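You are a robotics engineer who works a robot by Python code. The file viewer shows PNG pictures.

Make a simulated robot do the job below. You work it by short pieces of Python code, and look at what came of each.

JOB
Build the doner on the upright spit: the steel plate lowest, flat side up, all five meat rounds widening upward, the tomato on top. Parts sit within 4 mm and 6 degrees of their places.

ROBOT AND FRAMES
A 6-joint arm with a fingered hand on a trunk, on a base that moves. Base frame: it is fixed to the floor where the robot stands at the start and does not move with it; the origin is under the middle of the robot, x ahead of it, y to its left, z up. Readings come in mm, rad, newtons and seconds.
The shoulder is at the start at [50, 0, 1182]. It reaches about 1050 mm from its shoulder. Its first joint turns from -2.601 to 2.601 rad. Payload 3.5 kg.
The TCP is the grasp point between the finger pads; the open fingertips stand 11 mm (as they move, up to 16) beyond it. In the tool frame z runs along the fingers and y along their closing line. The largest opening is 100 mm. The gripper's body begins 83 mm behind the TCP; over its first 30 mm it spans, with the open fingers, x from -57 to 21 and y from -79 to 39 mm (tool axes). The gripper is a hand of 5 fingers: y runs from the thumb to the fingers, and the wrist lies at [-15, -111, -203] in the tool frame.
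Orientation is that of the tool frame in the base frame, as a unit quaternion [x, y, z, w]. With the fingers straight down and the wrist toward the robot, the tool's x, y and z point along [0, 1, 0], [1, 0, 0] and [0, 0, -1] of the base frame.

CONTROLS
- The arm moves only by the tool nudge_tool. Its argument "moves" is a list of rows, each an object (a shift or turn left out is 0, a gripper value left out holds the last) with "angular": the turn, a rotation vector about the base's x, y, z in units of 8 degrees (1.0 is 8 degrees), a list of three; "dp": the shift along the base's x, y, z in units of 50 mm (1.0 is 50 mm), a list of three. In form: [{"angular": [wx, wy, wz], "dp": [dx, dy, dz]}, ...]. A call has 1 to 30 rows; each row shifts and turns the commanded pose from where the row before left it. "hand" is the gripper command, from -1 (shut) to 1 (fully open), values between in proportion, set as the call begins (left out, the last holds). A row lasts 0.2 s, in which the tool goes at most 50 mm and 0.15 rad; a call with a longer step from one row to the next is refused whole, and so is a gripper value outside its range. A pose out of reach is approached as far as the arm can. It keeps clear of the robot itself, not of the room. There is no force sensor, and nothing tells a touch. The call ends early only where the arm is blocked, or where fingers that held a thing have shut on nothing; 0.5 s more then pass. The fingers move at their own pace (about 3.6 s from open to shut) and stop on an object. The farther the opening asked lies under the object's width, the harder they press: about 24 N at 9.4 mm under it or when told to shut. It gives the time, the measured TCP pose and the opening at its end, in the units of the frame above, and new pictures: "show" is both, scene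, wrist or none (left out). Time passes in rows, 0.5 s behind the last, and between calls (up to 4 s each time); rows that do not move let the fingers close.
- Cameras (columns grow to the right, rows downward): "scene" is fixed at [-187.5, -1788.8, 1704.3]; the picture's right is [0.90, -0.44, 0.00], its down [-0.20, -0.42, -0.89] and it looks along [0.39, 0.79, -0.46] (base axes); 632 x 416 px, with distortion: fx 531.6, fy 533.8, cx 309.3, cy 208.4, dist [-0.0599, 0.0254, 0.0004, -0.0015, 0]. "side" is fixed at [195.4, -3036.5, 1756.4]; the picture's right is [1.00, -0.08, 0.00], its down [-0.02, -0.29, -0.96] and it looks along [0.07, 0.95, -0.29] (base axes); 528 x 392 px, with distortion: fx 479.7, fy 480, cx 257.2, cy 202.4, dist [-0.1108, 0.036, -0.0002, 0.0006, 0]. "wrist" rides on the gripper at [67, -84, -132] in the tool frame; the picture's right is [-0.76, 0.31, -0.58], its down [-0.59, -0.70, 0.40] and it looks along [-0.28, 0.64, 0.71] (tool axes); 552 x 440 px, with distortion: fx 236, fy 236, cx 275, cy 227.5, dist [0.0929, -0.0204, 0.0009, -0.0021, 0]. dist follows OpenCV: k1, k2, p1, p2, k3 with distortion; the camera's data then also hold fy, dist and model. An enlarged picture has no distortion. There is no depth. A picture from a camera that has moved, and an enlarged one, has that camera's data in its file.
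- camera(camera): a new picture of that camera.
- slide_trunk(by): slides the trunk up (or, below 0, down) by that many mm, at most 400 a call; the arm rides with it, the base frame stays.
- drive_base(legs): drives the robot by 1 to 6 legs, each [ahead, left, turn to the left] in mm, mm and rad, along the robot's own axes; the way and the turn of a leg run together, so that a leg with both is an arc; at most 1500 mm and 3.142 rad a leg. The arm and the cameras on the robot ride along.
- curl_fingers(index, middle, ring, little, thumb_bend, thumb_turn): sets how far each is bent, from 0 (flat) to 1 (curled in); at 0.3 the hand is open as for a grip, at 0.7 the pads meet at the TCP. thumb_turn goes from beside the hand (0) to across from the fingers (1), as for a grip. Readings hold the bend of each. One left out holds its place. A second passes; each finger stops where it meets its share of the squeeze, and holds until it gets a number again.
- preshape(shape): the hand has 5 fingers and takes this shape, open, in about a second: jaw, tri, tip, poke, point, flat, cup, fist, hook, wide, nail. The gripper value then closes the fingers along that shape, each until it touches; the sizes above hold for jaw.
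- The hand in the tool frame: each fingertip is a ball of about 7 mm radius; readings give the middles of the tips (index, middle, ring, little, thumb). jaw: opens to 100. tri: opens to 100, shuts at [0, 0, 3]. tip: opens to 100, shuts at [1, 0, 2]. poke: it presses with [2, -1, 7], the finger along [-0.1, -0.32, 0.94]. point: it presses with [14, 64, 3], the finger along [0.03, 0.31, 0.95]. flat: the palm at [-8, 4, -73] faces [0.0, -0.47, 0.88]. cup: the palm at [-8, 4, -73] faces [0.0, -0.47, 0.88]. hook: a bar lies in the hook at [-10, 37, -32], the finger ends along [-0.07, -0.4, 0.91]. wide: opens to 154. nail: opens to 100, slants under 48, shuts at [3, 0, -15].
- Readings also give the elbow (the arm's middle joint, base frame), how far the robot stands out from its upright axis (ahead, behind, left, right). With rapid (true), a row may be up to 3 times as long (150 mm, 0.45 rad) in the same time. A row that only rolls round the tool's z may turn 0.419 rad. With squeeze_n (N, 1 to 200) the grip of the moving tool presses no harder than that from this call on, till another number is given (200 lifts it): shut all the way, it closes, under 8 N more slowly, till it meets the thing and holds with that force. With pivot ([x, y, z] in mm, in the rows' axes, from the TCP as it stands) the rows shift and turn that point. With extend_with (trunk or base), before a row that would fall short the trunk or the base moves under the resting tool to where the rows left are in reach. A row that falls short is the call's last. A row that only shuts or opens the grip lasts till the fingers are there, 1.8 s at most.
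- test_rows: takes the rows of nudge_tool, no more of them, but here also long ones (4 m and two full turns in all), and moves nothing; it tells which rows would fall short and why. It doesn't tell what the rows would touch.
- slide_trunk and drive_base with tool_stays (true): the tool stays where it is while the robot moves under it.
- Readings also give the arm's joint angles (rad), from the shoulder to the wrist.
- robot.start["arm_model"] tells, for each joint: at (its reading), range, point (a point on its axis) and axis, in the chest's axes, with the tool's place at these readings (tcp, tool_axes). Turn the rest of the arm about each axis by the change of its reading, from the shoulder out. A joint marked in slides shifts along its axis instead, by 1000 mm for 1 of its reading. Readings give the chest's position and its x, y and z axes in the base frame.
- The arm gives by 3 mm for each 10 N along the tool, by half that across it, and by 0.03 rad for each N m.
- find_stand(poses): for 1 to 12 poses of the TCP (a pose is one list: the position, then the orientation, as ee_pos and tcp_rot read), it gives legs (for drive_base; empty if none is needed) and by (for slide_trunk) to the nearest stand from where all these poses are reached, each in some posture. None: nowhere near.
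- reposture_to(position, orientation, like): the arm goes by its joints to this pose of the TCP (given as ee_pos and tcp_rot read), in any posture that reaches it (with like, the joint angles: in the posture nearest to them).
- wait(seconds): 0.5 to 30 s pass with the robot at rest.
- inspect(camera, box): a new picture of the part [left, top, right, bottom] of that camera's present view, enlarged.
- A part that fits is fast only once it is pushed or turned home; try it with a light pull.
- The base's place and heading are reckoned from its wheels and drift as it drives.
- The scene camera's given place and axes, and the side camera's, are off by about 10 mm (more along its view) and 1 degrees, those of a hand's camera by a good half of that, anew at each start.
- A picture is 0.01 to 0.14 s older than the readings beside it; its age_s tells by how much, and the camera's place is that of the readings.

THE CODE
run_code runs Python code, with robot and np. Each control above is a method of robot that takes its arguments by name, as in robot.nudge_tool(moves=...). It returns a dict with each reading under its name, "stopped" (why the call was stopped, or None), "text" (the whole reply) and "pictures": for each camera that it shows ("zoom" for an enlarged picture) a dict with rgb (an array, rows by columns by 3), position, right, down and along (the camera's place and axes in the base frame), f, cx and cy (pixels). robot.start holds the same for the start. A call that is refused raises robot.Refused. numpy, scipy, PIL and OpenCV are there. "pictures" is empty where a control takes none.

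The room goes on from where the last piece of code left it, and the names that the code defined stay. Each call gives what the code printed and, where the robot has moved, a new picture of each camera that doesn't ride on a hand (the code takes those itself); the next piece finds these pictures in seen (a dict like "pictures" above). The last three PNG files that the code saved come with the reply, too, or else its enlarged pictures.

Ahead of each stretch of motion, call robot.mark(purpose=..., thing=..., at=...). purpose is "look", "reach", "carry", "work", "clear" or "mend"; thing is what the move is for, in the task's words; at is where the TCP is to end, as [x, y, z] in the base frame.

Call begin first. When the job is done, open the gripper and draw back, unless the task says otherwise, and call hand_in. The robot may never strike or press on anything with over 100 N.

Request:
begin()

```text
The code runs in /workdir/runs/start0.
clock: 0.0
ee_pos: [93.2, -612.3, 980.3]
tcp_rot: [0.707, 0.707, 0.001, 0.0]
width: 100.0
shape: jaw
bend: [0.3, 0.3, 0.3, 0.3, 0.3, 0.98]
fingertips: [[5.5, 55.5, -0.3], [-10.7, 57.2, 3.8], [-28.3, 57.1, -0.4], [-43.0, 52.6, -20.6], [0.4, -58.0, 2.6]]
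joint angles: [1.676, 1.576, 0.0, 0.15, 0.644, -1.637, -1.653]
elbow: [-5.3, -529.6, 1182.8]
trunk travel left (down, up): [-677.0, 33.0]
robot x, y, heading: [0.0, -4.0, -0.001]
stands out: [310.0, 319.0, 310.0, 675.0]
chest position: [-1.4, -0.2, 1182.4]
chest axes: [[1.0, 0.0, 0.0007], [0.0, 1.0, 0.0008], [-0.0007, -0.0008, 1.0]]
at 0 s; pictures: scene, side
```

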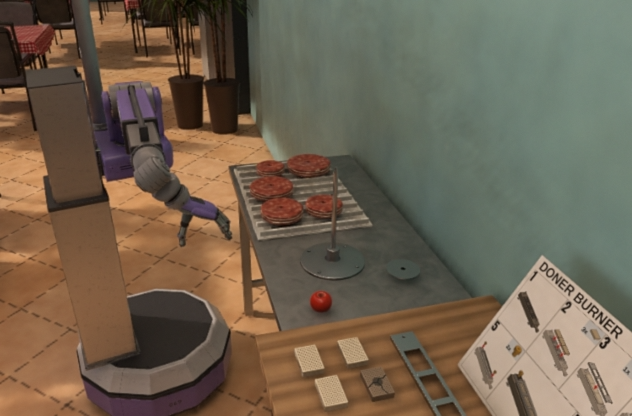

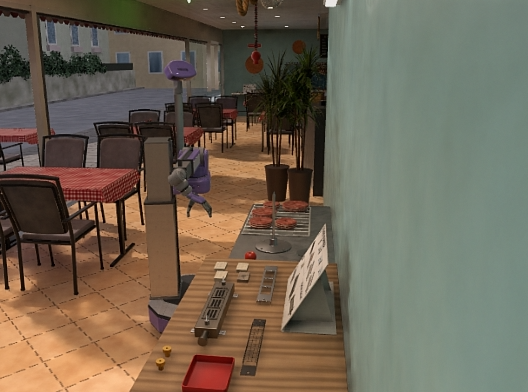

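```python
from PIL import Image
import json
print({k:(v if k not in('pictures','text') else None) for k,v in robot.start.items()})
def save(p,name):
    Image.fromarray(p['rgb']).save(name)
z1=robot.inspect(camera='scene',box=[225,140,385,250])
print(z1['text'])
print({k:v for k,v in z1['pictures']['zoom'].items() if k!='rgb'}, z1['pictures']['zoom']['rgb'].shape)
z2=robot.inspect(camera='scene',box=[285,220,435,320])
z3=robot.inspect(camera='side',box=[225,185,335,270])
save(z1['pictures']['zoom'],'z1.png');save(z2['pictures']['zoom'],'z2.png');save(z3['pictures']['zoom'],'z3.png')
```

```text
{'stopped': None, 'text': None, 'clock': 0.0, 'ee_pos': [93.2, -612.3, 980.3], 'tcp_rot': [0.707, 0.707, 0.001, 0.0], 'width': 100.0, 'shape': 'jaw', 'bend': [0.3, 0.3, 0.3, 0.3, 0.3, 0.98], 'fingertips': [[5.5, 55.5, -0.3], [-10.7, 57.2, 3.8], [-28.3, 57.1, -0.4], [-43.0, 52.6, -20.6], [0.4, -58.0, 2.6]], 'joint angles': [1.676, 1.576, 0.0, 0.15, 0.644, -1.637, -1.653], 'elbow': [-5.3, -529.6, 1182.8], 'trunk travel left (down, up)': [-677.0, 33.0], 'robot x, y, heading': [0.0, -4.0, -0.001], 'stands out': [310.0, 319.0, 310.0, 675.0], 'chest position': [-1.4, -0.2, 1182.4], 'chest axes': [[1.0, 0.0, 0.0007], [0.0, 1.0, 0.0008], [-0.0007, -0.0008, 1.0]], 'pictures': None, 'arm_model': {'at': [1.67604, 1.57551, 0.0, 0.15027, 0.64315, -1.63782, -1.65213], 'range': [[-2.56563, 2.56563], [0.66323, 2.40855], [0.0, 0.0], [0.0, 0.33161], [-2.86234, 2.86234], [-2.00713, 2.00713], [-3.00197, 3.00197]], 'point': [[50.7, 0.9, -129.7], [50.8, 1.0, 0.3], [13.0, -357.0, 2.3], [-4.9, -526.3, 3.2], [-4.9, -526.3, 3.2], [-15.4, -625.7, 3.8], [23.6, -625.8, -48.2]], 'axis': [[-0.0007, -0.0008, -1.0], [-0.9945, 0.1051, 0.0006], [0.0, 0.0, 0.0], [-0.1051, -0.9944, 0.0055], [-0.1051, -0.9944, 0.0055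], [-0.7965, 0.0808, -0.5993], [0.6012, -0.0006, -0.7991]], 'slides': [False, False, False, True, False, False, False], 'tcp': [95.6, -610.9, -199.3], 'tool_axes': [[0.0, 1.0, -0.0008], [1.0, 0.0, -0.0008], [-0.0008, -0.0008, -1.0]]}}
3.78 times; it has an f, cx and cy of its own
{'position': array([ -187.5, -1788.8,  1704.3]), 'right': array([ 0.8974, -0.4411,  0.    ]), 'down': array([-0.2048, -0.4166, -0.8857]), 'along': array([ 0.3907,  0.7949, -0.4642]), 'f': 2009.4, 'cx': 331.9, 'cy': 258.0, 'age_s': 0.057} (415, 632, 3)
at 0 s; pictures: z1.png, z2.png, z3.png
```

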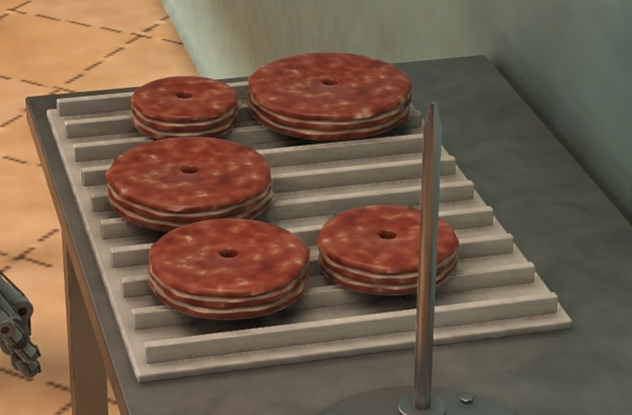

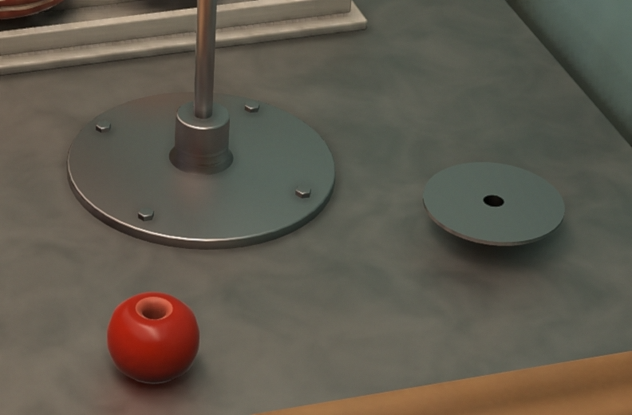

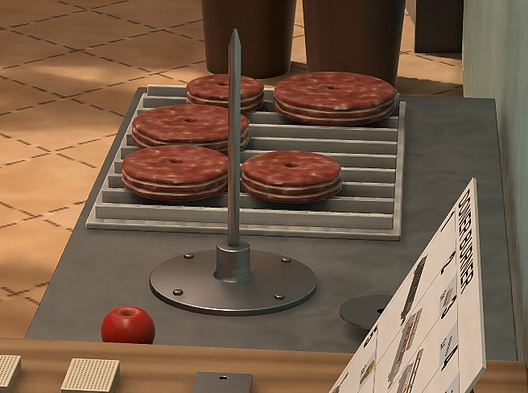

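```python
Z={'z1':z1['pictures']['zoom'],'z2':z2['pictures']['zoom'],'z3':z3['pictures']['zoom']}
def zoom(cam,box,name):
    r=robot.inspect(camera=cam,box=box); p=r['pictures']['zoom']; Z[name]=p; save(p,name+'.png'); return p
zoom('scene',[375,250,435,290],'z4')
zoom('side',[280,235,320,265],'z5')
w=robot.camera(camera='wrist')
p=w['pictures']['wrist'];Z['w0']=p;save(p,'w0.png')
print({k:v for k,v in p.items() if k!='rgb'})
for n in Z: print(n,{k:v for k,v in Z[n].items() if k!='rgb'},Z[n]['rgb'].shape)
```

```text
{'position': array([   9.2, -545.3, 1112.5]), 'right': array([ 0.307 , -0.7562,  0.5779]), 'down': array([-0.7025, -0.5898, -0.3985]), 'along': array([ 0.6421, -0.2835, -0.7122]), 'f': 236.0, 'cx': 275.0, 'cy': 227.5, 'fy': 236.0, 'dist': array([ 0.0929, -0.0204,  0.0009, -0.0021,  0.    ]), 'model': 'radial', 'age_s': 0.019}
z1 {'position': array([ -187.5, -1788.8,  1704.3]), 'right': array([ 0.8974, -0.4411,  0.    ]), 'down': array([-0.2048, -0.4166, -0.8857]), 'along': array([ 0.3907,  0.7949, -0.4642]), 'f': 2009.4, 'cx': 331.9, 'cy': 258.0, 'age_s': 0.057} (415, 632, 3)
z2 {'position': array([ -187.5, -1788.8,  1704.3]), 'right': array([ 0.8974, -0.4411,  0.    ]), 'down': array([-0.2048, -0.4166, -0.8857]), 'along': array([ 0.3907,  0.7949, -0.4642]), 'f': 2199.8, 'cx': 104.4, 'cy': -47.8, 'age_s': 0.057} (415, 632, 3)
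z3 {'position': array([  195.4, -3036.5,  1756.4]), 'right': array([ 0.997 , -0.0775,  0.    ]), 'down': array([-0.0224, -0.2879, -0.9574]), 'along': array([ 0.0742,  0.9545, -0.2888]), 'f': 2206.9, 'cx': 158.5, 'cy': 80.2, 'age_s': 0.052} (393, 528, 3)
z4 {'position': array([ -187.5, -1788.8,  1704.3]), 'right': array([ 0.8974, -0.4411,  0.    ]), 'down': array([-0.2048, -0.4166, -0.8857]), 'along': array([ 0.3907,  0.7949, -0.4642]), 'f': 5485.6, 'cx': -676.0, 'cy': -428.2, 'age_s': 0.057} (415, 632, 3)
z5 {'position': array([  195.4, -3036.5,  1756.4]), 'right': array([ 0.997 , -0.0775,  0.    ]), 'down': array([-0.0224, -0.2879, -0.9574]), 'along': array([ 0.0742,  0.9545, -0.2888]), 'f': 6237.9, 'cx': -294.0, 'cy': -423.5, 'age_s': 0.052} (393, 528, 3)
w0 {'position': array([   9.2, -545.3, 1112.5]), 'right': array([ 0.307 , -0.7562,  0.5779]), 'down': array([-0.7025, -0.5898, -0.3985]), 'along': array([ 0.6421, -0.2835, -0.7122]), 'f': 236.0, 'cx': 275.0, 'cy': 227.5, 'fy': 236.0, 'dist': array([ 0.0929, -0.0204,  0.0009, -0.0021,  0.    ]), 'model': 'radial', 'age_s': 0.019} (440, 552, 3)
at 0 s; pictures: z4.png, z5.png, w0.png
```

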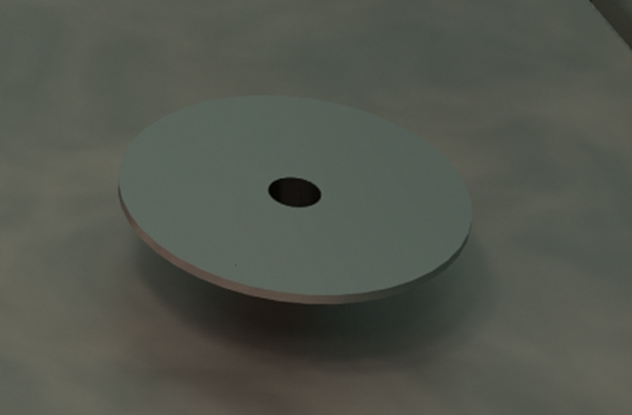

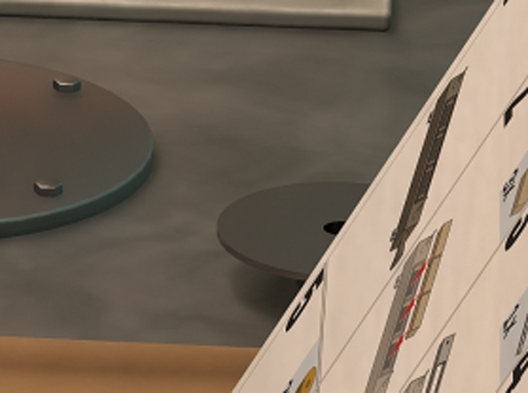

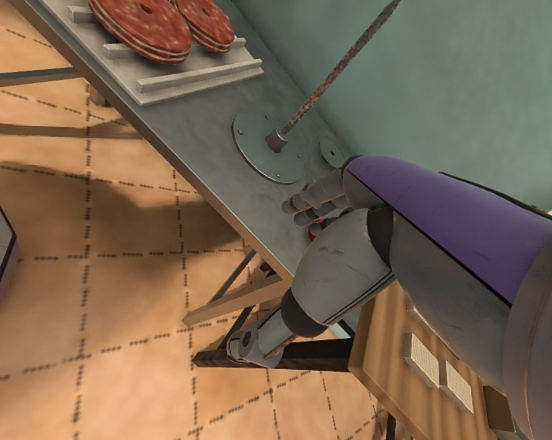

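```python
import cv2
def ray(p,u,v):
    if 'dist' in p and p['dist'] is not None:
        K=np.array([[p['f'],0,p['cx']],[0,p.get('fy',p['f']),p['cy']],[0,0,1]])
        x,y=cv2.undistortPoints(np.array([[[u,v]]],float),K,np.array(p['dist']))[0,0]
    else:
        x,y=(u-p['cx'])/p['f'],(v-p['cy'])/p.get('fy',p['f'])
    d=x*np.array(p['right'])+y*np.array(p['down'])+np.array(p['along'])
    return np.array(p['position'],float),d/np.linalg.norm(d)
def tri(obs):
    A=np.zeros((3,3));b=np.zeros(3);R=[]
    for n,u,v in obs:
        o,d=ray(Z[n] if isinstance(n,str) else n,u,v);M=np.eye(3)-np.outer(d,d);A+=M;b+=M@o;R.append((o,M))
    X=np.linalg.solve(A,b)
    return X.round(1),[round(float(np.linalg.norm(M@(X-o))),1) for o,M in R]
def onz(n,u,v,z):
    o,d=ray(Z[n] if isinstance(n,str) else n,u,v);return o+d*(z-o[2])/d[2]
print('tip',tri([('z1',433,102),('z3',235,29)]))
print('A',tri([('z1',183,95),('z3',224,83)]))
print('B',tri([('z1',329,82),('z3',335,87)]))
print('C',tri([('z1',189,170),('z3',190,119)]))
print('D',tri([('z1',228,253),('z3',176,160)]))
print('E',tri([('z1',387,234),('z3',291,164)]))
print('tom',tri([('z2',154,306),('z3',127,312)]))
print('collar',tri([('z2',203,115),('z3',233,245)]))
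print('plate',tri([('z4',294,192),('z5',338,227)]))
zoom('wrist',[220,95,350,199],'w0a')
zoom('wrist',[80,0,250,135],'w0b')
zoom('wrist',[310,0,430,96],'w0c')
```

```text
tip (array([ 483. , -582.9, 1092.6]), [19.8, 19.8])
A (array([546.3,  88.1, 826.5]), [23.8, 23.8])
B (array([705.7,  50.6, 827.3]), [22.8, 22.8])
C (array([479.8, -88. , 826.4]), [22.3, 22.3])
D (array([ 444.9, -265.4,  825. ]), [20.8, 20.8])
E (array([ 592.9, -302.4,  828.5]), [20.6, 20.6])
tom (array([ 349.5, -750.7,  809.9]), [18.5, 18.5])
collar (array([ 487.6, -565.6,  815.9]), [18.7, 18.7])
plate (array([ 639.8, -727.5,  792.9]), [17.3, 17.3])
at 0 s; pictures: w0a.png, w0b.png, w0c.png
```

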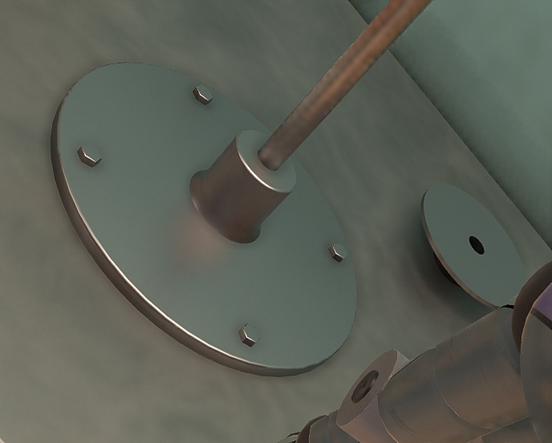

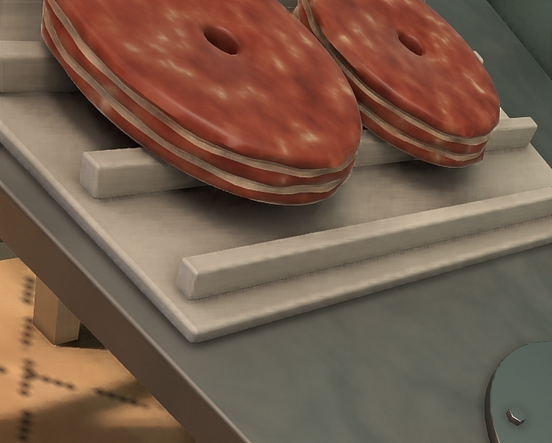

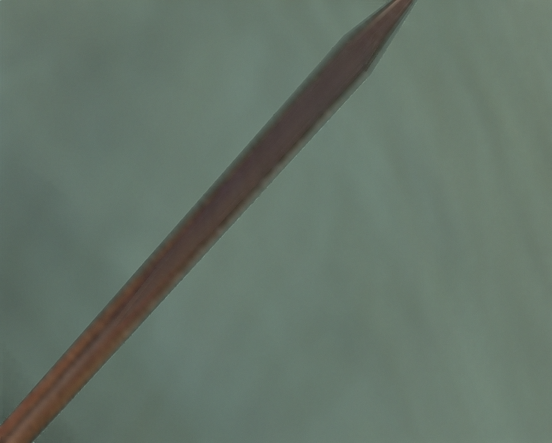

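```python
zoom('side',[160,165,240,225],'h1')
zoom('scene',[140,180,245,250],'h2')
zoom('wrist',[210,150,490,373],'h3')
```

```text
at 0 s; pictures: h1.png, h2.png, h3.png
```

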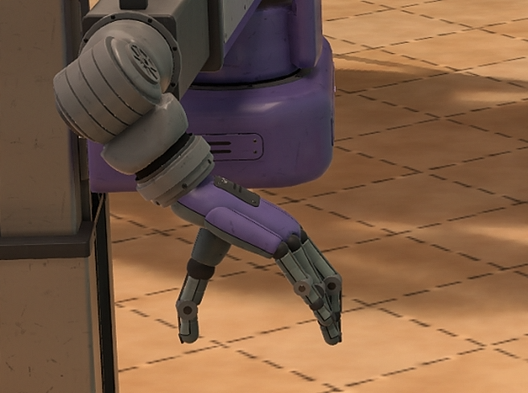

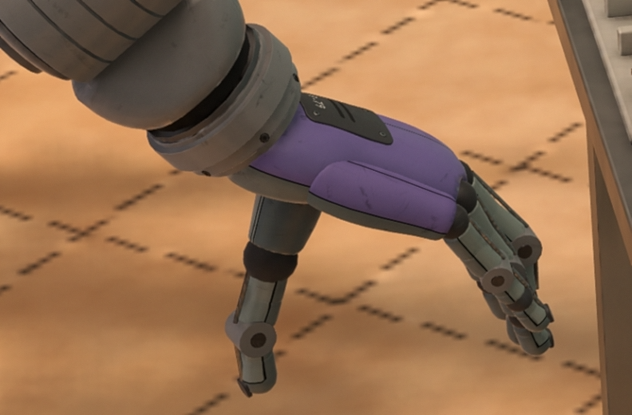

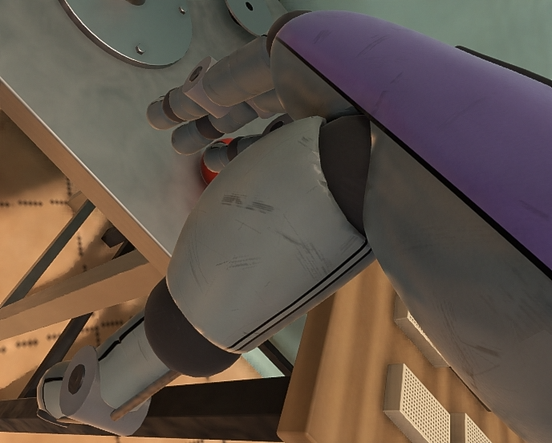

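```python
def up(name,s=2,grid=True,out=None,crop=None):
    im=Z[name]['rgb']
    x0=y0=0
    if crop: x0,y0,x1,y1=crop; im=im[y0:y1,x0:x1]
    im=cv2.resize(im,None,fx=s,fy=s,interpolation=cv2.INTER_CUBIC)
    Image.fromarray(im).save(out or name+'.png')
zoom('scene',[235,185,335,251],'s1')
zoom('scene',[290,180,390,246],'s2')
zoom('scene',[225,140,325,206],'s3')
```

```text
at 0 s; pictures: s1.png, s2.png, s3.png
```

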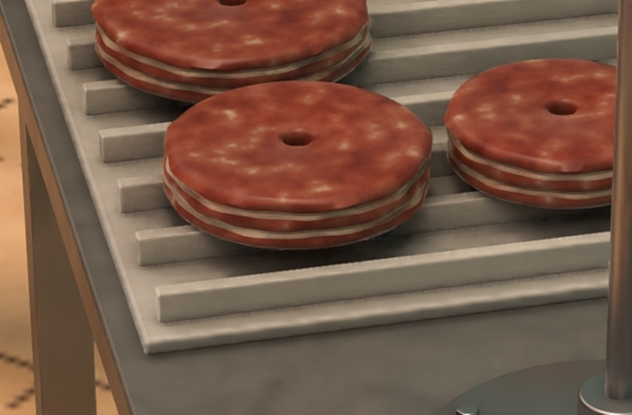

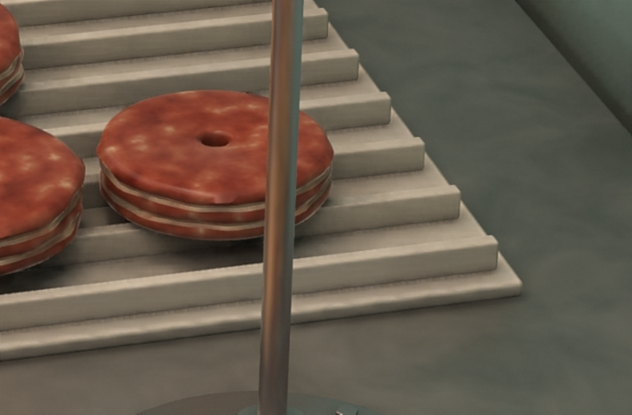

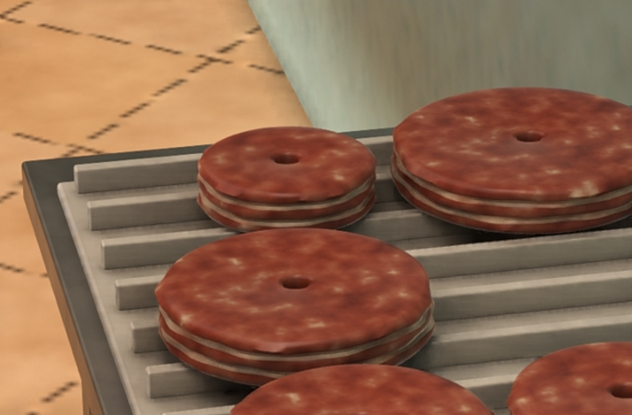

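```python
zoom('side',[238,186,318,245],'d1')
zoom('side',[232,215,312,274],'d2')
zoom('scene',[280,135,380,201],'s4')
```

```text
at 0 s; pictures: d1.png, d2.png, s4.png
```

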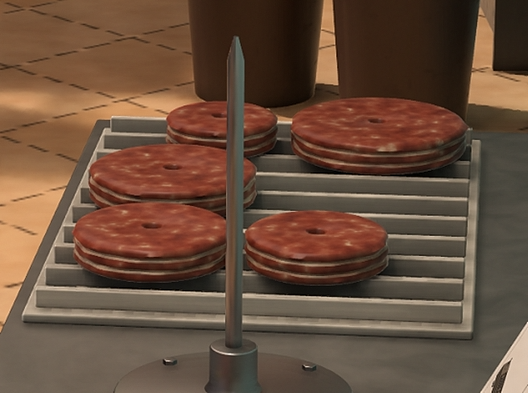

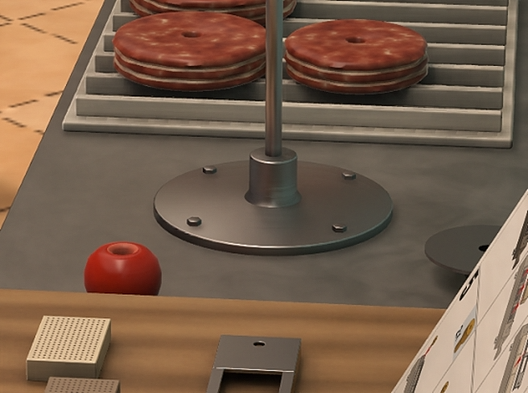

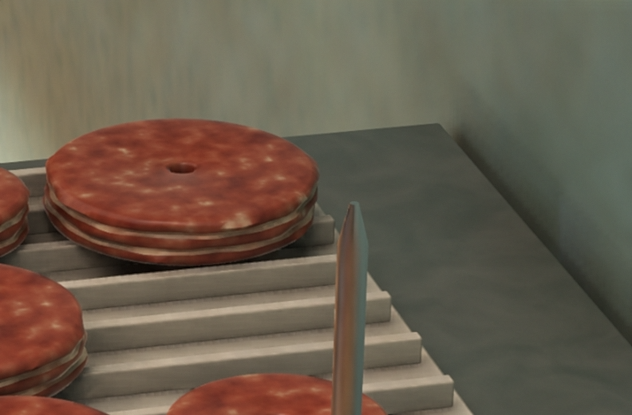

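```python
from scipy.spatial.transform import Rotation as Rot
from scipy.optimize import least_squares
np.set_printoptions(suppress=True,precision=2,linewidth=160)
S0=robot.start
def pose(r): return np.array(r['ee_pos'],float),Rot.from_quat(r['tcp_rot']).as_matrix()
def camtype(p):
    if abs(p['position'][1]+1788.8)<1: return 'scene'
    if abs(p['position'][1]+3036.5)<1: return 'side'
    return 'wrist'
CORR={'scene':np.zeros(6),'side':np.zeros(6),'wrist':np.zeros(6)}
def campose(p,corr=None):
    c=(corr or CORR)[camtype(p)]
    R=np.array([p['right'],p['down'],p['along']],float).T
    U,_,Vt=np.linalg.svd(R);R=U@Vt
    return np.array(p['position'],float)+R@c[:3],R@Rot.from_rotvec(c[3:]).as_matrix()
def proj(p,X,corr=None):
    if isinstance(p,str):p=Z[p]
    o,R=campose(p,corr);Y=(np.atleast_2d(X)-o)@R
    x,y=Y[:,0]/Y[:,2],Y[:,1]/Y[:,2]
    if p.get('dist') is not None:
        k1,k2,p1,p2,k3=p['dist'];r2=x*x+y*y;g=1+k1*r2+k2*r2*r2
        x,y=x*g+2*p1*x*y+p2*(r2+2*x*x),y*g+p1*(r2+2*y*y)+2*p2*x*y
    return np.stack([p['f']*x+p['cx'],p.get('fy',p['f'])*y+p['cy']],1)
def ray(p,u,v):
    if isinstance(p,str):p=Z[p]
    if p.get('dist') is not None:
        K=np.array([[p['f'],0,p['cx']],[0,p.get('fy',p['f']),p['cy']],[0,0,1]])
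        x,y=cv2.undistortPoints(np.array([[[u,v]]],float),K,np.array(p['dist']))[0,0]
    else: x,y=(u-p['cx'])/p['f'],(v-p['cy'])/p.get('fy',p['f'])
    o,R=campose(p);d=R@np.array([x,y,1]);return o,d/np.linalg.norm(d)
OBS={'b1':[('z2',103,126),('d2',209,168),('w0a',90,155)],'b2':[('z2',252,105),('d2',348,174),('w0a',204,93)],
'b3':[('z2',303,191),('d2',339,227),('w0a',338,251)],'b4':[('z2',146,214),('d2',194,220),('w0a',249,333)],
'D':[('s1',297,138),('d1',151,226),('w0b',221,40)],'E':[('s2',214,139),('d1',316,231),('w0b',410,43)],
'plate':[('z4',294.5,192),('w0a',476.5,245)],'tip':[('s4',354,202),('d1',236,37)],
'A':[('s3',286,159),('d1',221,115)],'B':[('s3',528,137),('d1',377,120)],'C':[('s3',295,283),('d1',172,167)],
'r1':[('s1',146,354),('d1',22,322),('w0b',195,342)],'r2':[('s2',522,294),('d1',472,339)],
't1':[('s3',22,162),('d1',97,120)],'t2':[('s4',440,124),('z3',494,98)],
'collar':[('z2',203,115),('d2',273.5,153),('w0a',267,160)],'tom':[('z2',154,306),('d2',122,249)],
'rib1L':[('s1',158,295),('d1',36,290),('w0b',194,272)],'rib1R':[('s2',498,244),('d1',462,306)]}
p0,R0=pose(S0)
ft=np.array(S0['fingertips'])@R0.T+p0
KNOWN=[(ft[4],'h1',189,335,3),(ft[4],'h2',259,378,4),(ft[1],'h1',333,337,4),(ft[0],'h3',160,115,3),(ft[1],'h3',186,139,3),(ft[2],'h3',217,158,3)]
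for X,n,u,v,s in KNOWN: print(n,proj(n,X),u,v)
print(proj('h2',ft),proj('h1',ft),proj('h3',ft))
def BA(verbose=True):
    names=list(OBS);X0=np.array([tri(OBS[n])[0] for n in names])
    def f(x):
        corr={'scene':x[:6],'side':x[6:12],'wrist':x[12:18]};P=dict(zip(names,x[18:].reshape(-1,3)));r=[]
        r+=list(x[:3]/[7,7,14])+list(x[3:6]/.012)+list(x[6:9]/[7,7,14])+list(x[9:12]/.012)+list(x[12:15]/[4,4,7])+list(x[15:18]/.007)
        for n in names:
            for im,u,v in OBS[n]:
                s=1.5 if camtype(Z[im])!='wrist' else max(1.0,Z[im]['f']*0.002)
                r+=list((proj(im,P[n],corr)[0]-[u,v])/s)
        for X,im,u,v,s in KNOWN: r+=list((proj(im,X,corr)[0]-[u,v])/s)
        for grp,s in ((['b1','b2','b3','b4'],.3),(['A','B','C','D','E'],1.),(['r1','r2','t1','t2'],1.)):
            z=np.array([P[g][2] for g in grp]);r+=list((z-z.mean())/s)
        c=np.mean([P[g] for g in ['b1','b2','b3','b4']],0)
        r+=list((P['tip'][:2]-c[:2])/.5)+list((P['collar'][:2]-c[:2])/.5)
        return np.array(r)
    x0=np.r_[CORR['scene'],CORR['side'],CORR['wrist'],X0.ravel()]
    sc=np.r_[np.tile([1,1,1,.001,.001,.001],3),np.ones(X0.size)]
    s=least_squares(f,x0,x_scale=sc,loss='soft_l1',f_scale=2)
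    x=s.x;CORR.update({'scene':x[:6],'side':x[6:12],'wrist':x[12:18]})
    P=dict(zip(names,x[18:].reshape(-1,3)))
    sd=np.sqrt(np.diag(np.linalg.inv(s.jac.T@s.jac)))[18:].reshape(-1,3)
    if verbose:
        print('cost',s.cost,len(s.fun))
        for k in CORR: print(k,CORR[k][:3],np.degrees(CORR[k][3:]))
        for i,n in enumerate(names): print(n,P[n],sd[i],[tuple((proj(im,P[n])[0]-[u,v]).round(1).tolist()) for im,u,v in OBS[n]])
        print([tuple((proj(im,X)[0]-[u,v]).round(1).tolist()) for X,im,u,v,s in KNOWN])
    return P
P=BA()
```

```text
h1 [[208.46 307.95]] 189 335
h2 [[270.8  417.58]] 259 378
h1 [[351.48 310.  ]] 333 337
h3 [[164.64 134.01]] 160 115
h3 [[187.27 157.95]] 186 139
h3 [[222.6  178.01]] 217 158
[[518.36 346.42]
 [534.29 370.38]
 [546.28 381.06]
 [544.12 359.59]
 [270.8  417.58]] [[349.43 299.09]
 [351.48 310.  ]
 [350.98 311.81]
 [344.4  293.53]
 [208.46 307.95]] [[164.64 134.01]
 [187.27 157.95]
 [222.6  178.01]
 [280.61 188.77]
 [ 61.12 430.27]]
cost 10.039506496800191 141
scene [-10.02   7.55   4.77] [-0.32  0.56 -0.44]
side [ 4.4   0.09 -3.19] [0.47 0.26 0.24]
wrist [ 0.47  7.98 -8.6 ] [-0.16  0.07 -0.25]
b1 [ 443.77 -518.59  792.42] [2.39 2.47 2.15] [(-0.1, 0.0), (-0.0, 1.0), (0.4, -0.7)]
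b2 [ 561.1  -542.22  792.47] [2.9  2.82 2.17] [(0.2, 0.7), (0.6, 0.3), (-1.0, 0.0)]
b3 [ 536.67 -659.55  792.38] [2.69 2.59 2.16] [(0.4, -0.2), (-0.2, -0.3), (0.3, 0.0)]
b4 [ 420.12 -635.17  792.36] [2.19 2.17 2.13] [(-0.1, -1.0), (-0.1, 0.5), (1.0, -0.1)]
D [ 448.99 -297.73  840.45] [2.82 4.08 2.49] [(-0.6, 0.3), (0.7, -0.3), (0.4, -0.2)]
E [ 597.04 -326.96  840.56] [3.42 4.07 2.56] [(-0.1, -0.2), (0.2, -0.1), (0.0, 0.2)]
plate [ 643.44 -743.87  804.1 ] [3.42 3.16 2.71] [(0.0, -0.0), (-0.0, 0.0)]
tip [ 490.53 -588.9  1096.69] [2.45 2.41 1.8 ] [(-0.1, 0.3), (-0.5, -0.5)]
A [552.02  51.69 840.6 ] [3.88 6.95 2.69] [(0.1, -0.3), (-0.2, 0.4)]
B [708.54  18.24 840.69] [4.48 7.03 2.7 ] [(-0.1, -0.2), (0.1, 0.5)]
C [ 485.04 -121.47  840.69] [3.28 5.59 2.66] [(-0.1, -0.0), (0.2, 0.3)]
r1 [ 325.09 -384.24  783.02] [2.1  3.22 2.47] [(0.7, 0.1), (0.4, -0.8), (-0.9, 0.9)]
r2 [ 716.7  -464.    782.68] [3.84 4.49 2.67] [(-0.1, 0.1), (0.2, -0.2)]
t1 [438.06 247.07 782.37] [3.88 8.7  2.79] [(0.5, 0.1), (-0.8, -1.1)]
t2 [975.55 135.01 782.6 ] [6.18 9.21 2.8 ] [(0.1, -0.1), (-0.3, -0.0)]
collar [ 490.48 -588.92  830.57] [2.46 2.36 2.12] [(-0.2, -1.0), (-0.6, 1.2), (0.2, -0.2)]
tom [ 351.85 -776.05  827.86] [2.16 3.78 2.83] [(-0.4, 0.7), (0.7, -0.8)]
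rib1L [ 338.2  -369.5   807.19] [2.2  3.38 2.41] [(0.1, 0.4), (-0.2, -0.3), (-0.0, -0.2)]
rib1R [ 710.02 -447.26  807.3 ] [3.95 4.9  3.07] [(0.1, -0.1), (-0.1, 0.2)]
[(0.1, 0.4), (-1.2, 0.2), (-0.9, -0.2), (1.9, 0.3), (-2.4, 0.1), (0.5, 0.7)]
at 0 s; pictures: none, as the robot has not moved
```

```python
th=np.radians(-11.7);U=np.array([np.cos(th),np.sin(th),0]);V=np.array([-np.sin(th),np.cos(th),0]);W=np.array([0,0,1.])
T=np.array([U,V,W]).T
def tb(X): return (np.array(X)@T)
for n in P: print(n,tb(P[n]))
print('ribs: near-left top corners')
for im,u,v in [('s1',158,295),('s1',138,240),('s1',120,187),('s1',102,137),('s1',85,90),('s1',69,45),('s3',149,374),('s3',133,329),('s3',118,286),('s3',104,246),('s3',90,208),('s3',77,170)]:
    print(tb(onz(im,u,v,808)))
print('rib1 w0b', [tb(onz('w0b',u,v,808)) for u,v in [(194,272),(180,258),(97,167),(82,152)]])
print('rib1 bottom', tri([('s1',161,322),('w0b',191,300),('d1',37,307)]))
print('rack top corner', tri([('s1',145,345),('w0b',195,333),('d1',22,316)]))
def circ(c,r,n=200):
    a=np.linspace(0,2*np.pi,n);return np.array(c)+np.c_[r*np.cos(a),r*np.sin(a),0*a]
def overlay(name,curves,out,s=2,pts=()):
    im=cv2.resize(Z[name]['rgb'],None,fx=s,fy=s,interpolation=cv2.INTER_CUBIC).copy()
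    for c in curves:
        q=(proj(name,c)+.5)*s-.5
        for x,y in q:
            if abs(x)<1e4 and abs(y)<1e4: cv2.circle(im,(int(round(x)),int(round(y))),1,(0,255,255),-1)
    for c in pts:
        x,y=(proj(name,c)[0]+.5)*s-.5
        if abs(x)<1e4 and abs(y)<1e4: cv2.drawMarker(im,(int(round(x)),int(round(y))),(0,255,0),cv2.MARKER_CROSS,12,1)
    Image.fromarray(im).save(out)
for n,im,a,b in [('A','s3',(198,165),(375,160)),('B','s4',(46,173),(319,178)),('C','s3',(157,292),(430,283)),('D','s1',(164,148),(431,142)),('E','s2',(98,145),(333,148))]:
    print(n,np.linalg.norm(onz(im,*a,838)-onz(im,*b,838)))
print('plate',np.linalg.norm(onz('z4',119,182,804)-onz('z4',472,206,804)),'hole',np.linalg.norm(onz('z4',268,190,804)-onz('z4',321.5,194,804)))
print('meat hole',np.linalg.norm(onz('s1',280,138,840)-onz('s1',314,138,840)))
print('tomato',np.linalg.norm(onz('z2',107,338,808)-onz('z2',200,338,808)),onz('z2',153.5,338,808))
print('spit w',np.linalg.norm(onz('z2',195,113,831)-onz('z2',213,114,831)),'collar',np.linalg.norm(onz('z2',177,114,831)-onz('z2',229,116,831)))
zoom('scene',[305,283,341,315],'z6');zoom('scene',[318,163,352,187],'z7');zoom('side',[264,189,284,204],'z8')
```

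```text
b1 [ 539.71 -417.83  792.42]
b2 [ 659.4  -417.17  792.47]
b3 [ 659.27 -537.01  792.38]
b4 [ 540.2  -536.78  792.36]
D [ 500.04 -200.5   840.45]
E [ 650.94 -199.1   840.56]
plate [ 780.92 -597.93  804.1 ]
tip [ 599.76 -477.19 1096.69]
A [530.06 162.56 840.6 ]
B [690.12 161.54 840.69]
C [499.59 -20.59 840.69]
r1 [ 396.26 -310.33  783.02]
r2 [ 795.9  -309.02  782.68]
t1 [378.86 330.77 782.37]
t2 [927.9  330.03 782.6 ]
collar [ 599.72 -477.22  830.57]
tom [ 501.91 -688.57  827.86]
rib1L [ 406.1  -293.24  807.19]
rib1R [ 785.97 -293.98  807.3 ]
ribs: near-left top corners
[ 405.89 -294.21  808.  ]
[ 405.67 -234.53  808.  ]
[ 406.12 -173.79  808.  ]
[ 406.01 -113.04  808.  ]
[405.85 -52.74 808.  ]
[405.86   8.1  808.  ]
[405.86 -54.23 808.  ]
[405.86   6.61 808.  ]
[406.04  67.81 808.  ]
[406.18 127.69 808.  ]
[405.89 187.51 808.  ]
[406.22 250.15 808.  ]
rib1 w0b [array([ 405.23, -293.98,  808.  ]), array([ 404.79, -285.7 ,  808.  ]), array([ 405.74, -233.87,  808.  ]), array([ 405.28, -225.46,  808.  ])]
rib1 bottom (array([ 338.9, -370.8,  791.3]), [0.3, 0.2, 0.2])
rack top corner (array([ 325. , -383.4,  788.1]), [0.3, 0.6, 0.5])
A 113.34126512536466
B 177.73084444683533
C 161.53558190268808
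D 145.5010811539529
E 130.64282344916484
plate 100.13716627191984 hole 15.176938262100306
meat hole 18.55762871611089
tomato 60.185660825491624 [ 349.02 -782.27  808.  ]
spit w 13.269940059472706 collar 38.25535765746644
at 0 s; pictures: z6.png, z7.png, z8.png
```

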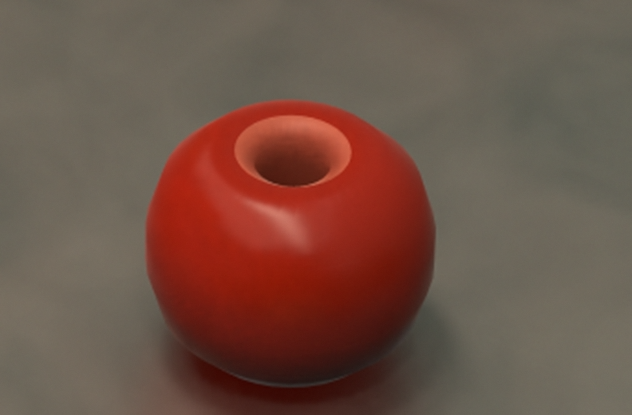

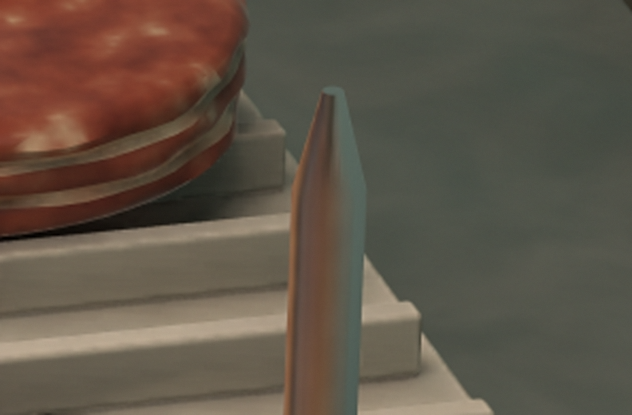

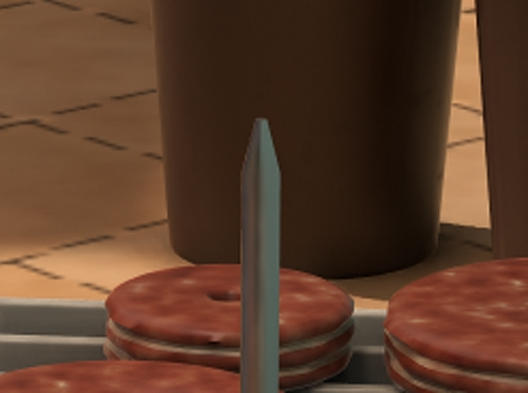

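```python
Z['scene0']=S0['pictures']['scene'];Z['side0']=S0['pictures']['side']
for u,v in [(75,303),(35,293),(125,250),(135,241),(100,262),(66,275)]: print('floor',onz('side0',u,v,0))
print('wood',onz('scene0',257,337,790),onz('scene0',268,410,790),onz('scene0',495,296,790),tb(onz('scene0',257,337,790)),tb(onz('scene0',495,296,790)))
AM=S0['arm_model'];q0=np.array(AM['at']);LIM=np.array(AM['range'])
def fk(q):
    R=np.eye(3);t=np.zeros(3);pts=[]
    for i in range(7):
        a=np.array(AM['axis'][i]);c=np.array(AM['point'][i]);d=q[i]-q0[i]
        pts.append(R@c+t)
        if i==2: continue
        if AM['slides'][i]: t=t+R@a*1000*d
        else:
            Ri=Rot.from_rotvec(a/np.linalg.norm(a)*d).as_matrix();t=t+R@(c-Ri@c);R=R@Ri
    return R@np.array(AM['tcp'])+t,R@np.array(AM['tool_axes']).T,pts
IDX=[0,1,3,4,5,6]
def ik(p,R,qs,chest,Rc=np.eye(3)):
    p=Rc.T@(np.array(p)-chest);R=Rc.T@R
    def f(x):
        q=np.zeros(7);q[IDX]=x;a,b,_=fk(q);return np.r_[(a-p)/200,Rot.from_matrix(b@R.T).as_rotvec()]
    s=least_squares(f,np.array(qs)[IDX],method='lm');q=np.zeros(7);q[IDX]=s.x;return q
def hd(psi): a=np.radians(psi)+th;return np.array([np.cos(a),np.sin(a),0])
def Rrim(psi,al):
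    f=hd(psi);a=np.radians(al);z=np.sin(a)*f-np.cos(a)*W;x=np.cos(a)*f+np.sin(a)*W;return np.array([x,np.cross(z,x),z]).T
def Rup(psi,t):
    f=hd(psi);a=np.radians(t);z=np.cos(a)*f-np.sin(a)*W;y=-np.sin(a)*f-np.cos(a)*W;return np.array([np.cross(y,z),y,z]).T
def wb(u,v,z): return T@np.array([u,v,z],float)
def track(wps,q,chest,n=12,show=True):
    p,R,_=fk(q);p=p+chest
    for name,p1,R1 in wps:
        rv=Rot.from_matrix(R1@R.T).as_rotvec();qs=[]
        for s in np.linspace(0,1,n+1)[1:]:
            q=ik(p+(p1-p)*s,Rot.from_rotvec(rv*s).as_matrix()@R,q,chest);qs.append(q)
        qs=np.array(qs);bad=[i for i in IDX if qs[:,i].min()<LIM[i,0] or qs[:,i].max()>LIM[i,1]]
        if show: print(name,np.round(q[IDX],3).tolist(),'turn',round(np.degrees(np.linalg.norm(rv))),'min|q6| %.2f'%np.abs(qs[:,5]).min(),'BAD' if bad else '',bad or '')
        p,R=p1,R1
    return q
ch=wb(-60,-350,1182.4)-[50.8,1,0];print(ch)
q=track([('pre',wb(700,-640,900),Rrim(60,30)),('plate',wb(781,-598,803),Rrim(60,30)),('up',wb(720,-570,1130),Rrim(60,30)),('top',wb(600,-477,1130),Rrim(60,30)),('down',wb(600,-477,850),Rrim(60,30)),
('up',wb(560,-500,1130),Rrim(80,30)),('A',wb(530,162,825),Rrim(80,30)),('top',wb(600,-477,1130),Rrim(60,30)),('E',wb(651,-199,825),Rrim(0,30)),('top',wb(600,-477,1130),Rrim(10,30)),('D',wb(500,-200,825),Rrim(0,30)),('top',wb(600,-477,1130),Rrim(0,30)),
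('Cpre',wb(400,-20,840),Rup(0,20)),('C',wb(452,-20,840),Rup(0,20)),('top',wb(555,-450,1140),Rup(-35,20)),('B',wb(635,162,840),Rup(0,20))],q0,ch)
```

```text
floor [-934.68  322.92    0.  ]
floor [-1312.14   511.74     0.  ]
floor [-739.13 1403.75    0.  ]
floor [-679.49 1647.59    0.  ]
floor [-920.46 1119.26    0.  ]
floor [-1157.49   848.39     0.  ]
wood [ 150.34 -817.48  790.  ] [   87.13 -1040.72   790.  ] [ 812.45 -953.34  790.  ] [ 312.99 -770.01  790.  ] [ 988.89 -768.77  790.  ]
[-180.53 -331.56 1182.4 ]
pre [0.707, 1.407, 0.222, 0.587, -0.775, -0.091] turn 51 min|q6| 0.77  
plate [0.605, 1.295, 0.296, 0.584, -0.626, -0.059] turn 0 min|q6| 0.63  
up [0.602, 1.739, 0.209, 0.387, -1.022, 0.225] turn 0 min|q6| 0.65  
top [0.529, 1.784, 0.067, 0.323, -1.038, 0.322] turn 0 min|q6| 1.02  
down [0.529, 1.272, 0.079, 0.532, -0.568, 0.031] turn 0 min|q6| 0.57  
up [0.665, 1.779, 0.08, 0.622, -1.254, -0.143] turn 20 min|q6| 0.62  
A [-0.534, 1.276, 0.171, -0.464, -0.543, 1.4] turn 0 min|q6| 0.54 BAD [3]
top [0.529, 1.784, 0.067, 0.323, -1.038, 0.322] turn 20 min|q6| 0.55  
E [-0.21, 1.289, 0.199, -0.846, -1.254, 2.429] turn 60 min|q6| 0.82  
top [0.275, 1.786, 0.062, -0.552, -1.188, 1.554] turn 10 min|q6| 1.18  
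D [-0.326, 1.22, 0.07, -0.848, -1.291, 2.559] turn 10 min|q6| 1.18  
top [0.233, 1.78, 0.078, -0.657, -1.303, 1.742] turn 0 min|q6| 1.27  
Cpre [-0.639, 1.222, 0.012, -0.55, -0.892, 4.264] turn 97 min|q6| 0.89 BAD [3, 6]
C [-0.561, 1.245, 0.046, -0.514, -0.875, 4.167] turn 0 min|q6| 0.87 BAD [6]
top [0.205, 1.829, 0.036, -0.325, -1.351, 3.746] turn 35 min|q6| 0.91 BAD [3, 6]
B [-0.567, 1.352, 0.295, -0.477, -0.972, 4.109] turn 35 min|q6| 0.97 BAD [6]
at 0 s; pictures: none, as the robot has not moved
```

```python
robot.mark(purpose='reach',thing='steel plate',at=[643,-744,803])
r=robot.drive_base(legs=[[-180,-330,0]])
print(r['text'])
r=robot.preshape(shape='wide')
print(r['text'])
LAST=r
def zoomat(cam,X,halfmm,name):
    base=Z[cam+'0'] if cam!='wrist' else robot.camera(camera='wrist')['pictures']['wrist']
    u,v=proj(base,np.array(X,float))[0];o,R=campose(base);d=(np.array(X)-o)@R[:,2]
    H,Wd=base['rgb'].shape[:2];h=min(halfmm*base['f']/d,H/2-1);w=h*Wd/H
    u=min(max(u,w),Wd-w);v=min(max(v,h),H-h)
    return zoom(cam,[int(round(u-w)),int(round(v-h)),int(round(u+w)),int(round(v+h))],name)
def tips(r):
    p,R=pose(r);return np.array(r['fingertips'])@R.T+p
p,R=pose(r)
zoomat('side',p+[0,0,55],85,'h4');zoomat('scene',p+[0,0,55],85,'h5')
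Z['w1']=robot.camera(camera='wrist')['pictures']['wrist']
overlay('h4',[],'o1.png',pts=tips(r));overlay('h5',[],'o2.png',pts=tips(r));overlay('w1',[],'o3.png',pts=list(tips(r))+list(P.values()))
```

```text
clock: 2.5
ee_pos: [-85.8, -934.2, 981.5]
tcp_rot: [0.708, 0.706, 0.002, 0.0]
width: 100.0
shape: jaw
bend: [0.3, 0.3, 0.3, 0.3, 0.3, 0.98]
fingertips: [[5.5, 55.5, -0.3], [-10.7, 57.2, 3.8], [-28.3, 57.1, -0.4], [-43.0, 52.6, -20.6], [0.4, -58.0, 2.6]]
joint angles: [1.676, 1.576, 0.0, 0.15, 0.644, -1.639, -1.651]
elbow: [-184.9, -849.6, 1188.1]
trunk travel left (down, up): [-677.0, 33.0]
robot x, y, heading: [-176.9, -323.2, -0.004]
stands out: [310.0, 332.0, 310.0, 676.0]
chest position: [-179.4, -324.9, 1181.1]
chest axes: [[1.0, -0.0023, 0.0013], [0.0023, 1.0, 0.0022], [-0.0013, -0.0022, 1.0]]
clock: 3.4
ee_pos: [-86.0, -934.8, 980.6]
tcp_rot: [0.708, 0.706, 0.001, 0.0]
width: 151.1
shape: wide
bend: [0.12, 0.15, 0.13, 0.01, 0.0, 1.0]
fingertips: [[6.5, 81.4, -18.0], [-11.5, 81.4, -13.5], [-27.9, 80.9, -15.2], [-45.6, 73.5, -37.5], [-0.6, -84.2, -12.7]]
joint angles: [1.677, 1.576, 0.0, 0.15, 0.644, -1.639, -1.653]
elbow: [-186.7, -848.3, 1185.0]
trunk travel left (down, up): [-677.0, 33.0]
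robot x, y, heading: [-178.1, -322.1, -0.008]
stands out: [310.0, 332.0, 310.0, 675.0]
chest position: [-178.7, -322.8, 1181.4]
chest axes: [[1.0, -0.0023, 0.0007], [0.0023, 1.0, 0.0008], [-0.0007, -0.0008, 1.0]]
at 3 s; pictures: scene, side, o1.png, o2.png, o3.png
```

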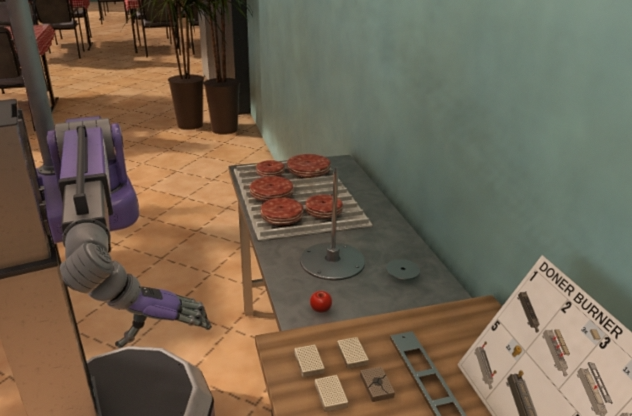

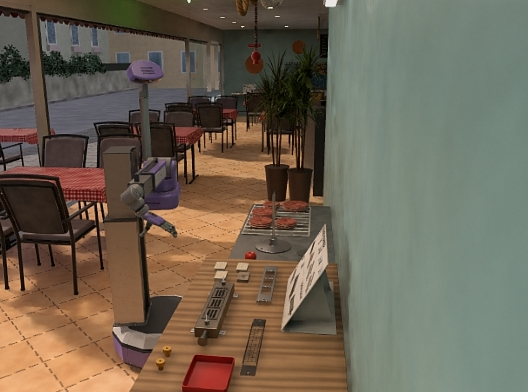

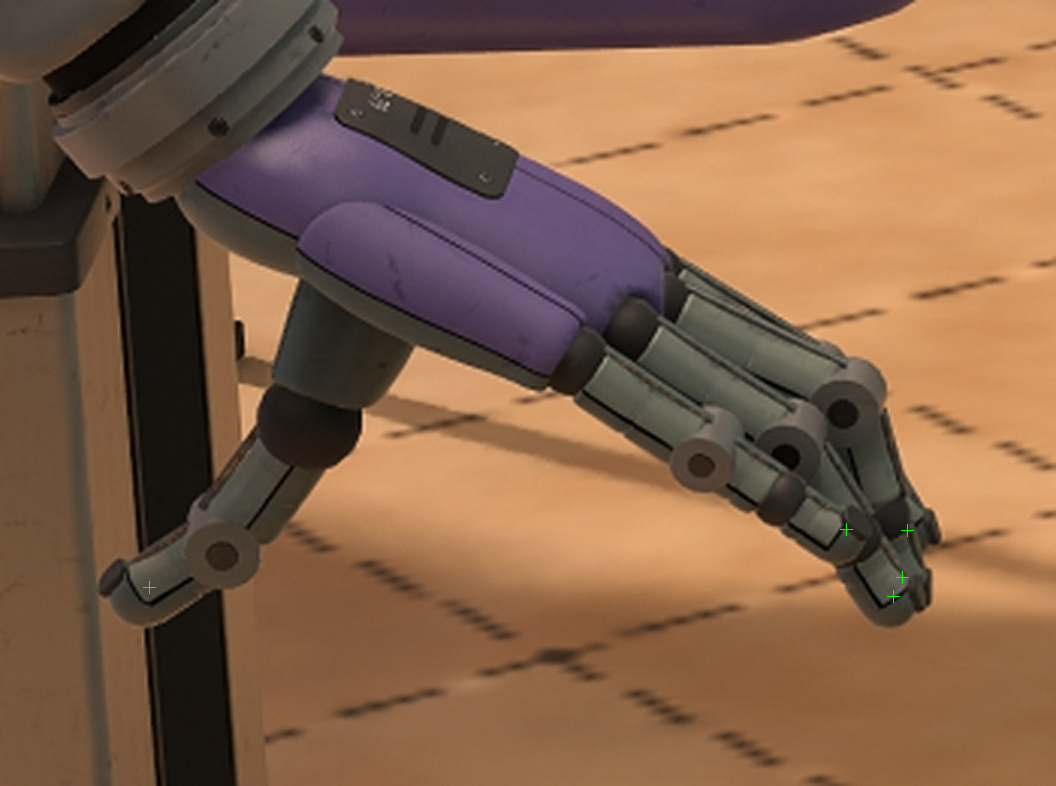

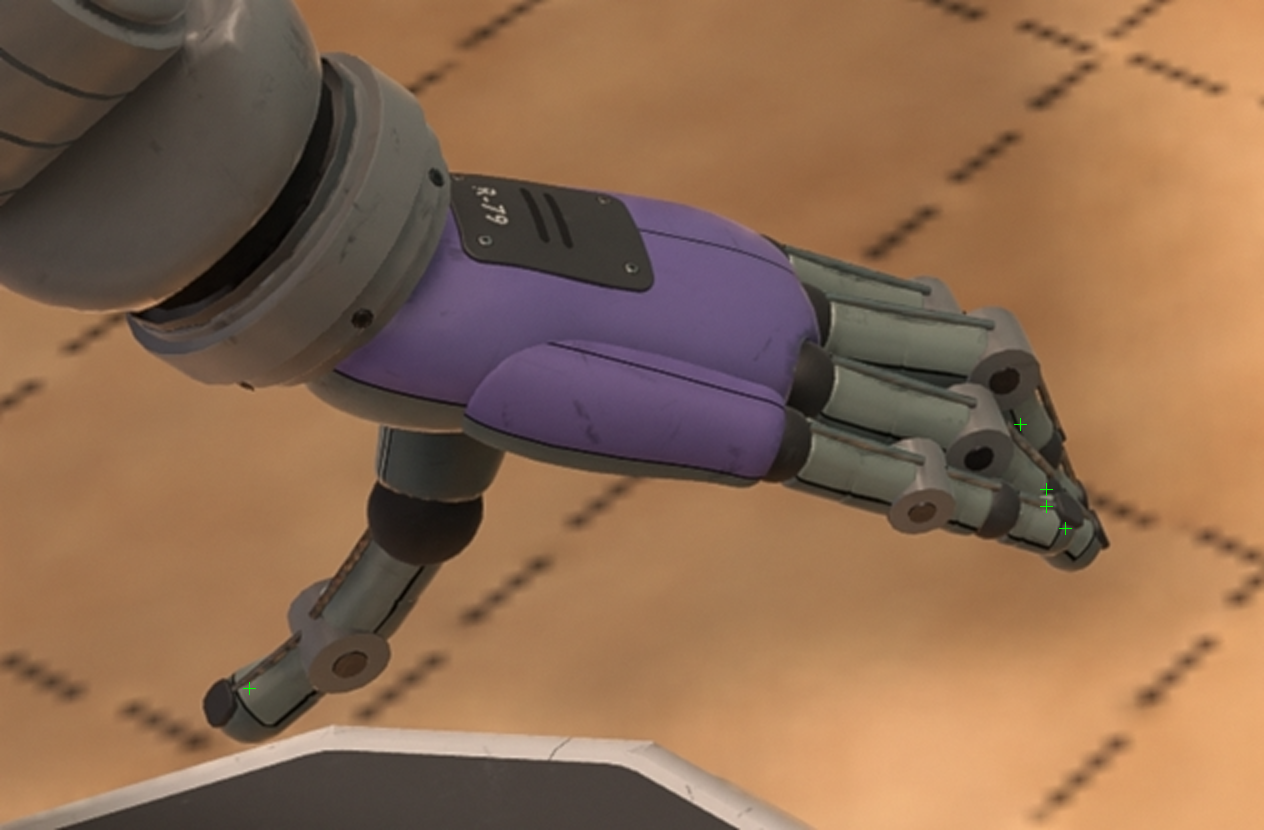

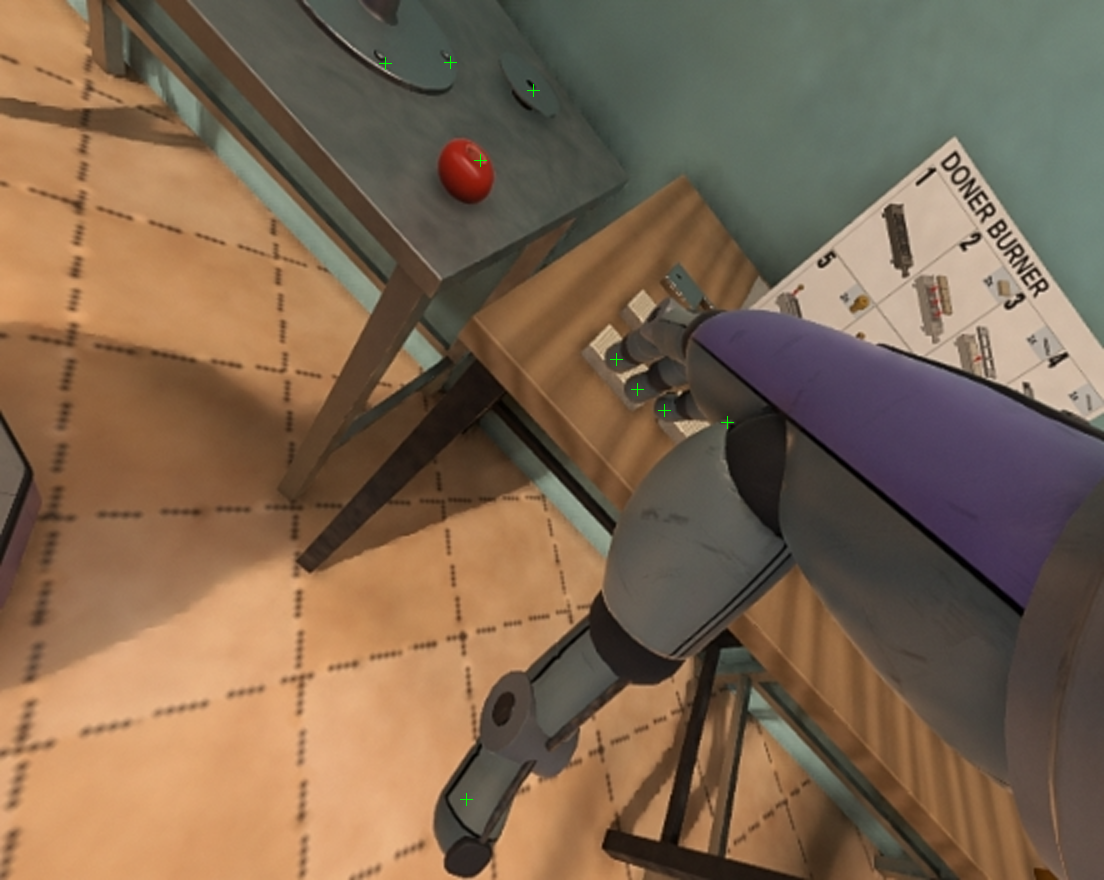

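```python
r=robot.camera(camera='wrist');print(r.keys());print(r['text'])
zoom('wrist',[172,0,288,92],'w1a');zoom('wrist',[240,22,290,62],'w1b');zoom('wrist',[200,60,370,196],'w1c')
print({k:v for k,v in Z['w1a'].items() if k!='rgb'});print({k:v for k,v in Z['w1'].items() if k!='rgb'})
```

```text
dict_keys(['stopped', 'text', 'taken', 'pictures'])
taken
{'position': array([-170.6, -868.1, 1113.4]), 'right': array([ 0.3 , -0.76,  0.58]), 'down': array([-0.7 , -0.59, -0.4 ]), 'along': array([ 0.64, -0.28, -0.71]), 'f': 1168.3, 'cx': 488.6, 'cy': 1065.3, 'age_s': 0.026}
{'position': array([-170.6, -868.1, 1113.4]), 'right': array([ 0.3 , -0.76,  0.58]), 'down': array([-0.7 , -0.59, -0.4 ]), 'along': array([ 0.64, -0.28, -0.71]), 'f': 236.0, 'cx': 275.0, 'cy': 227.5, 'fy': 236.0, 'dist': array([ 0.09, -0.02,  0.  , -0.  ,  0.  ]), 'model': 'radial', 'age_s': 0.026}
at 3 s; pictures: w1a.png, w1b.png, w1c.png
```

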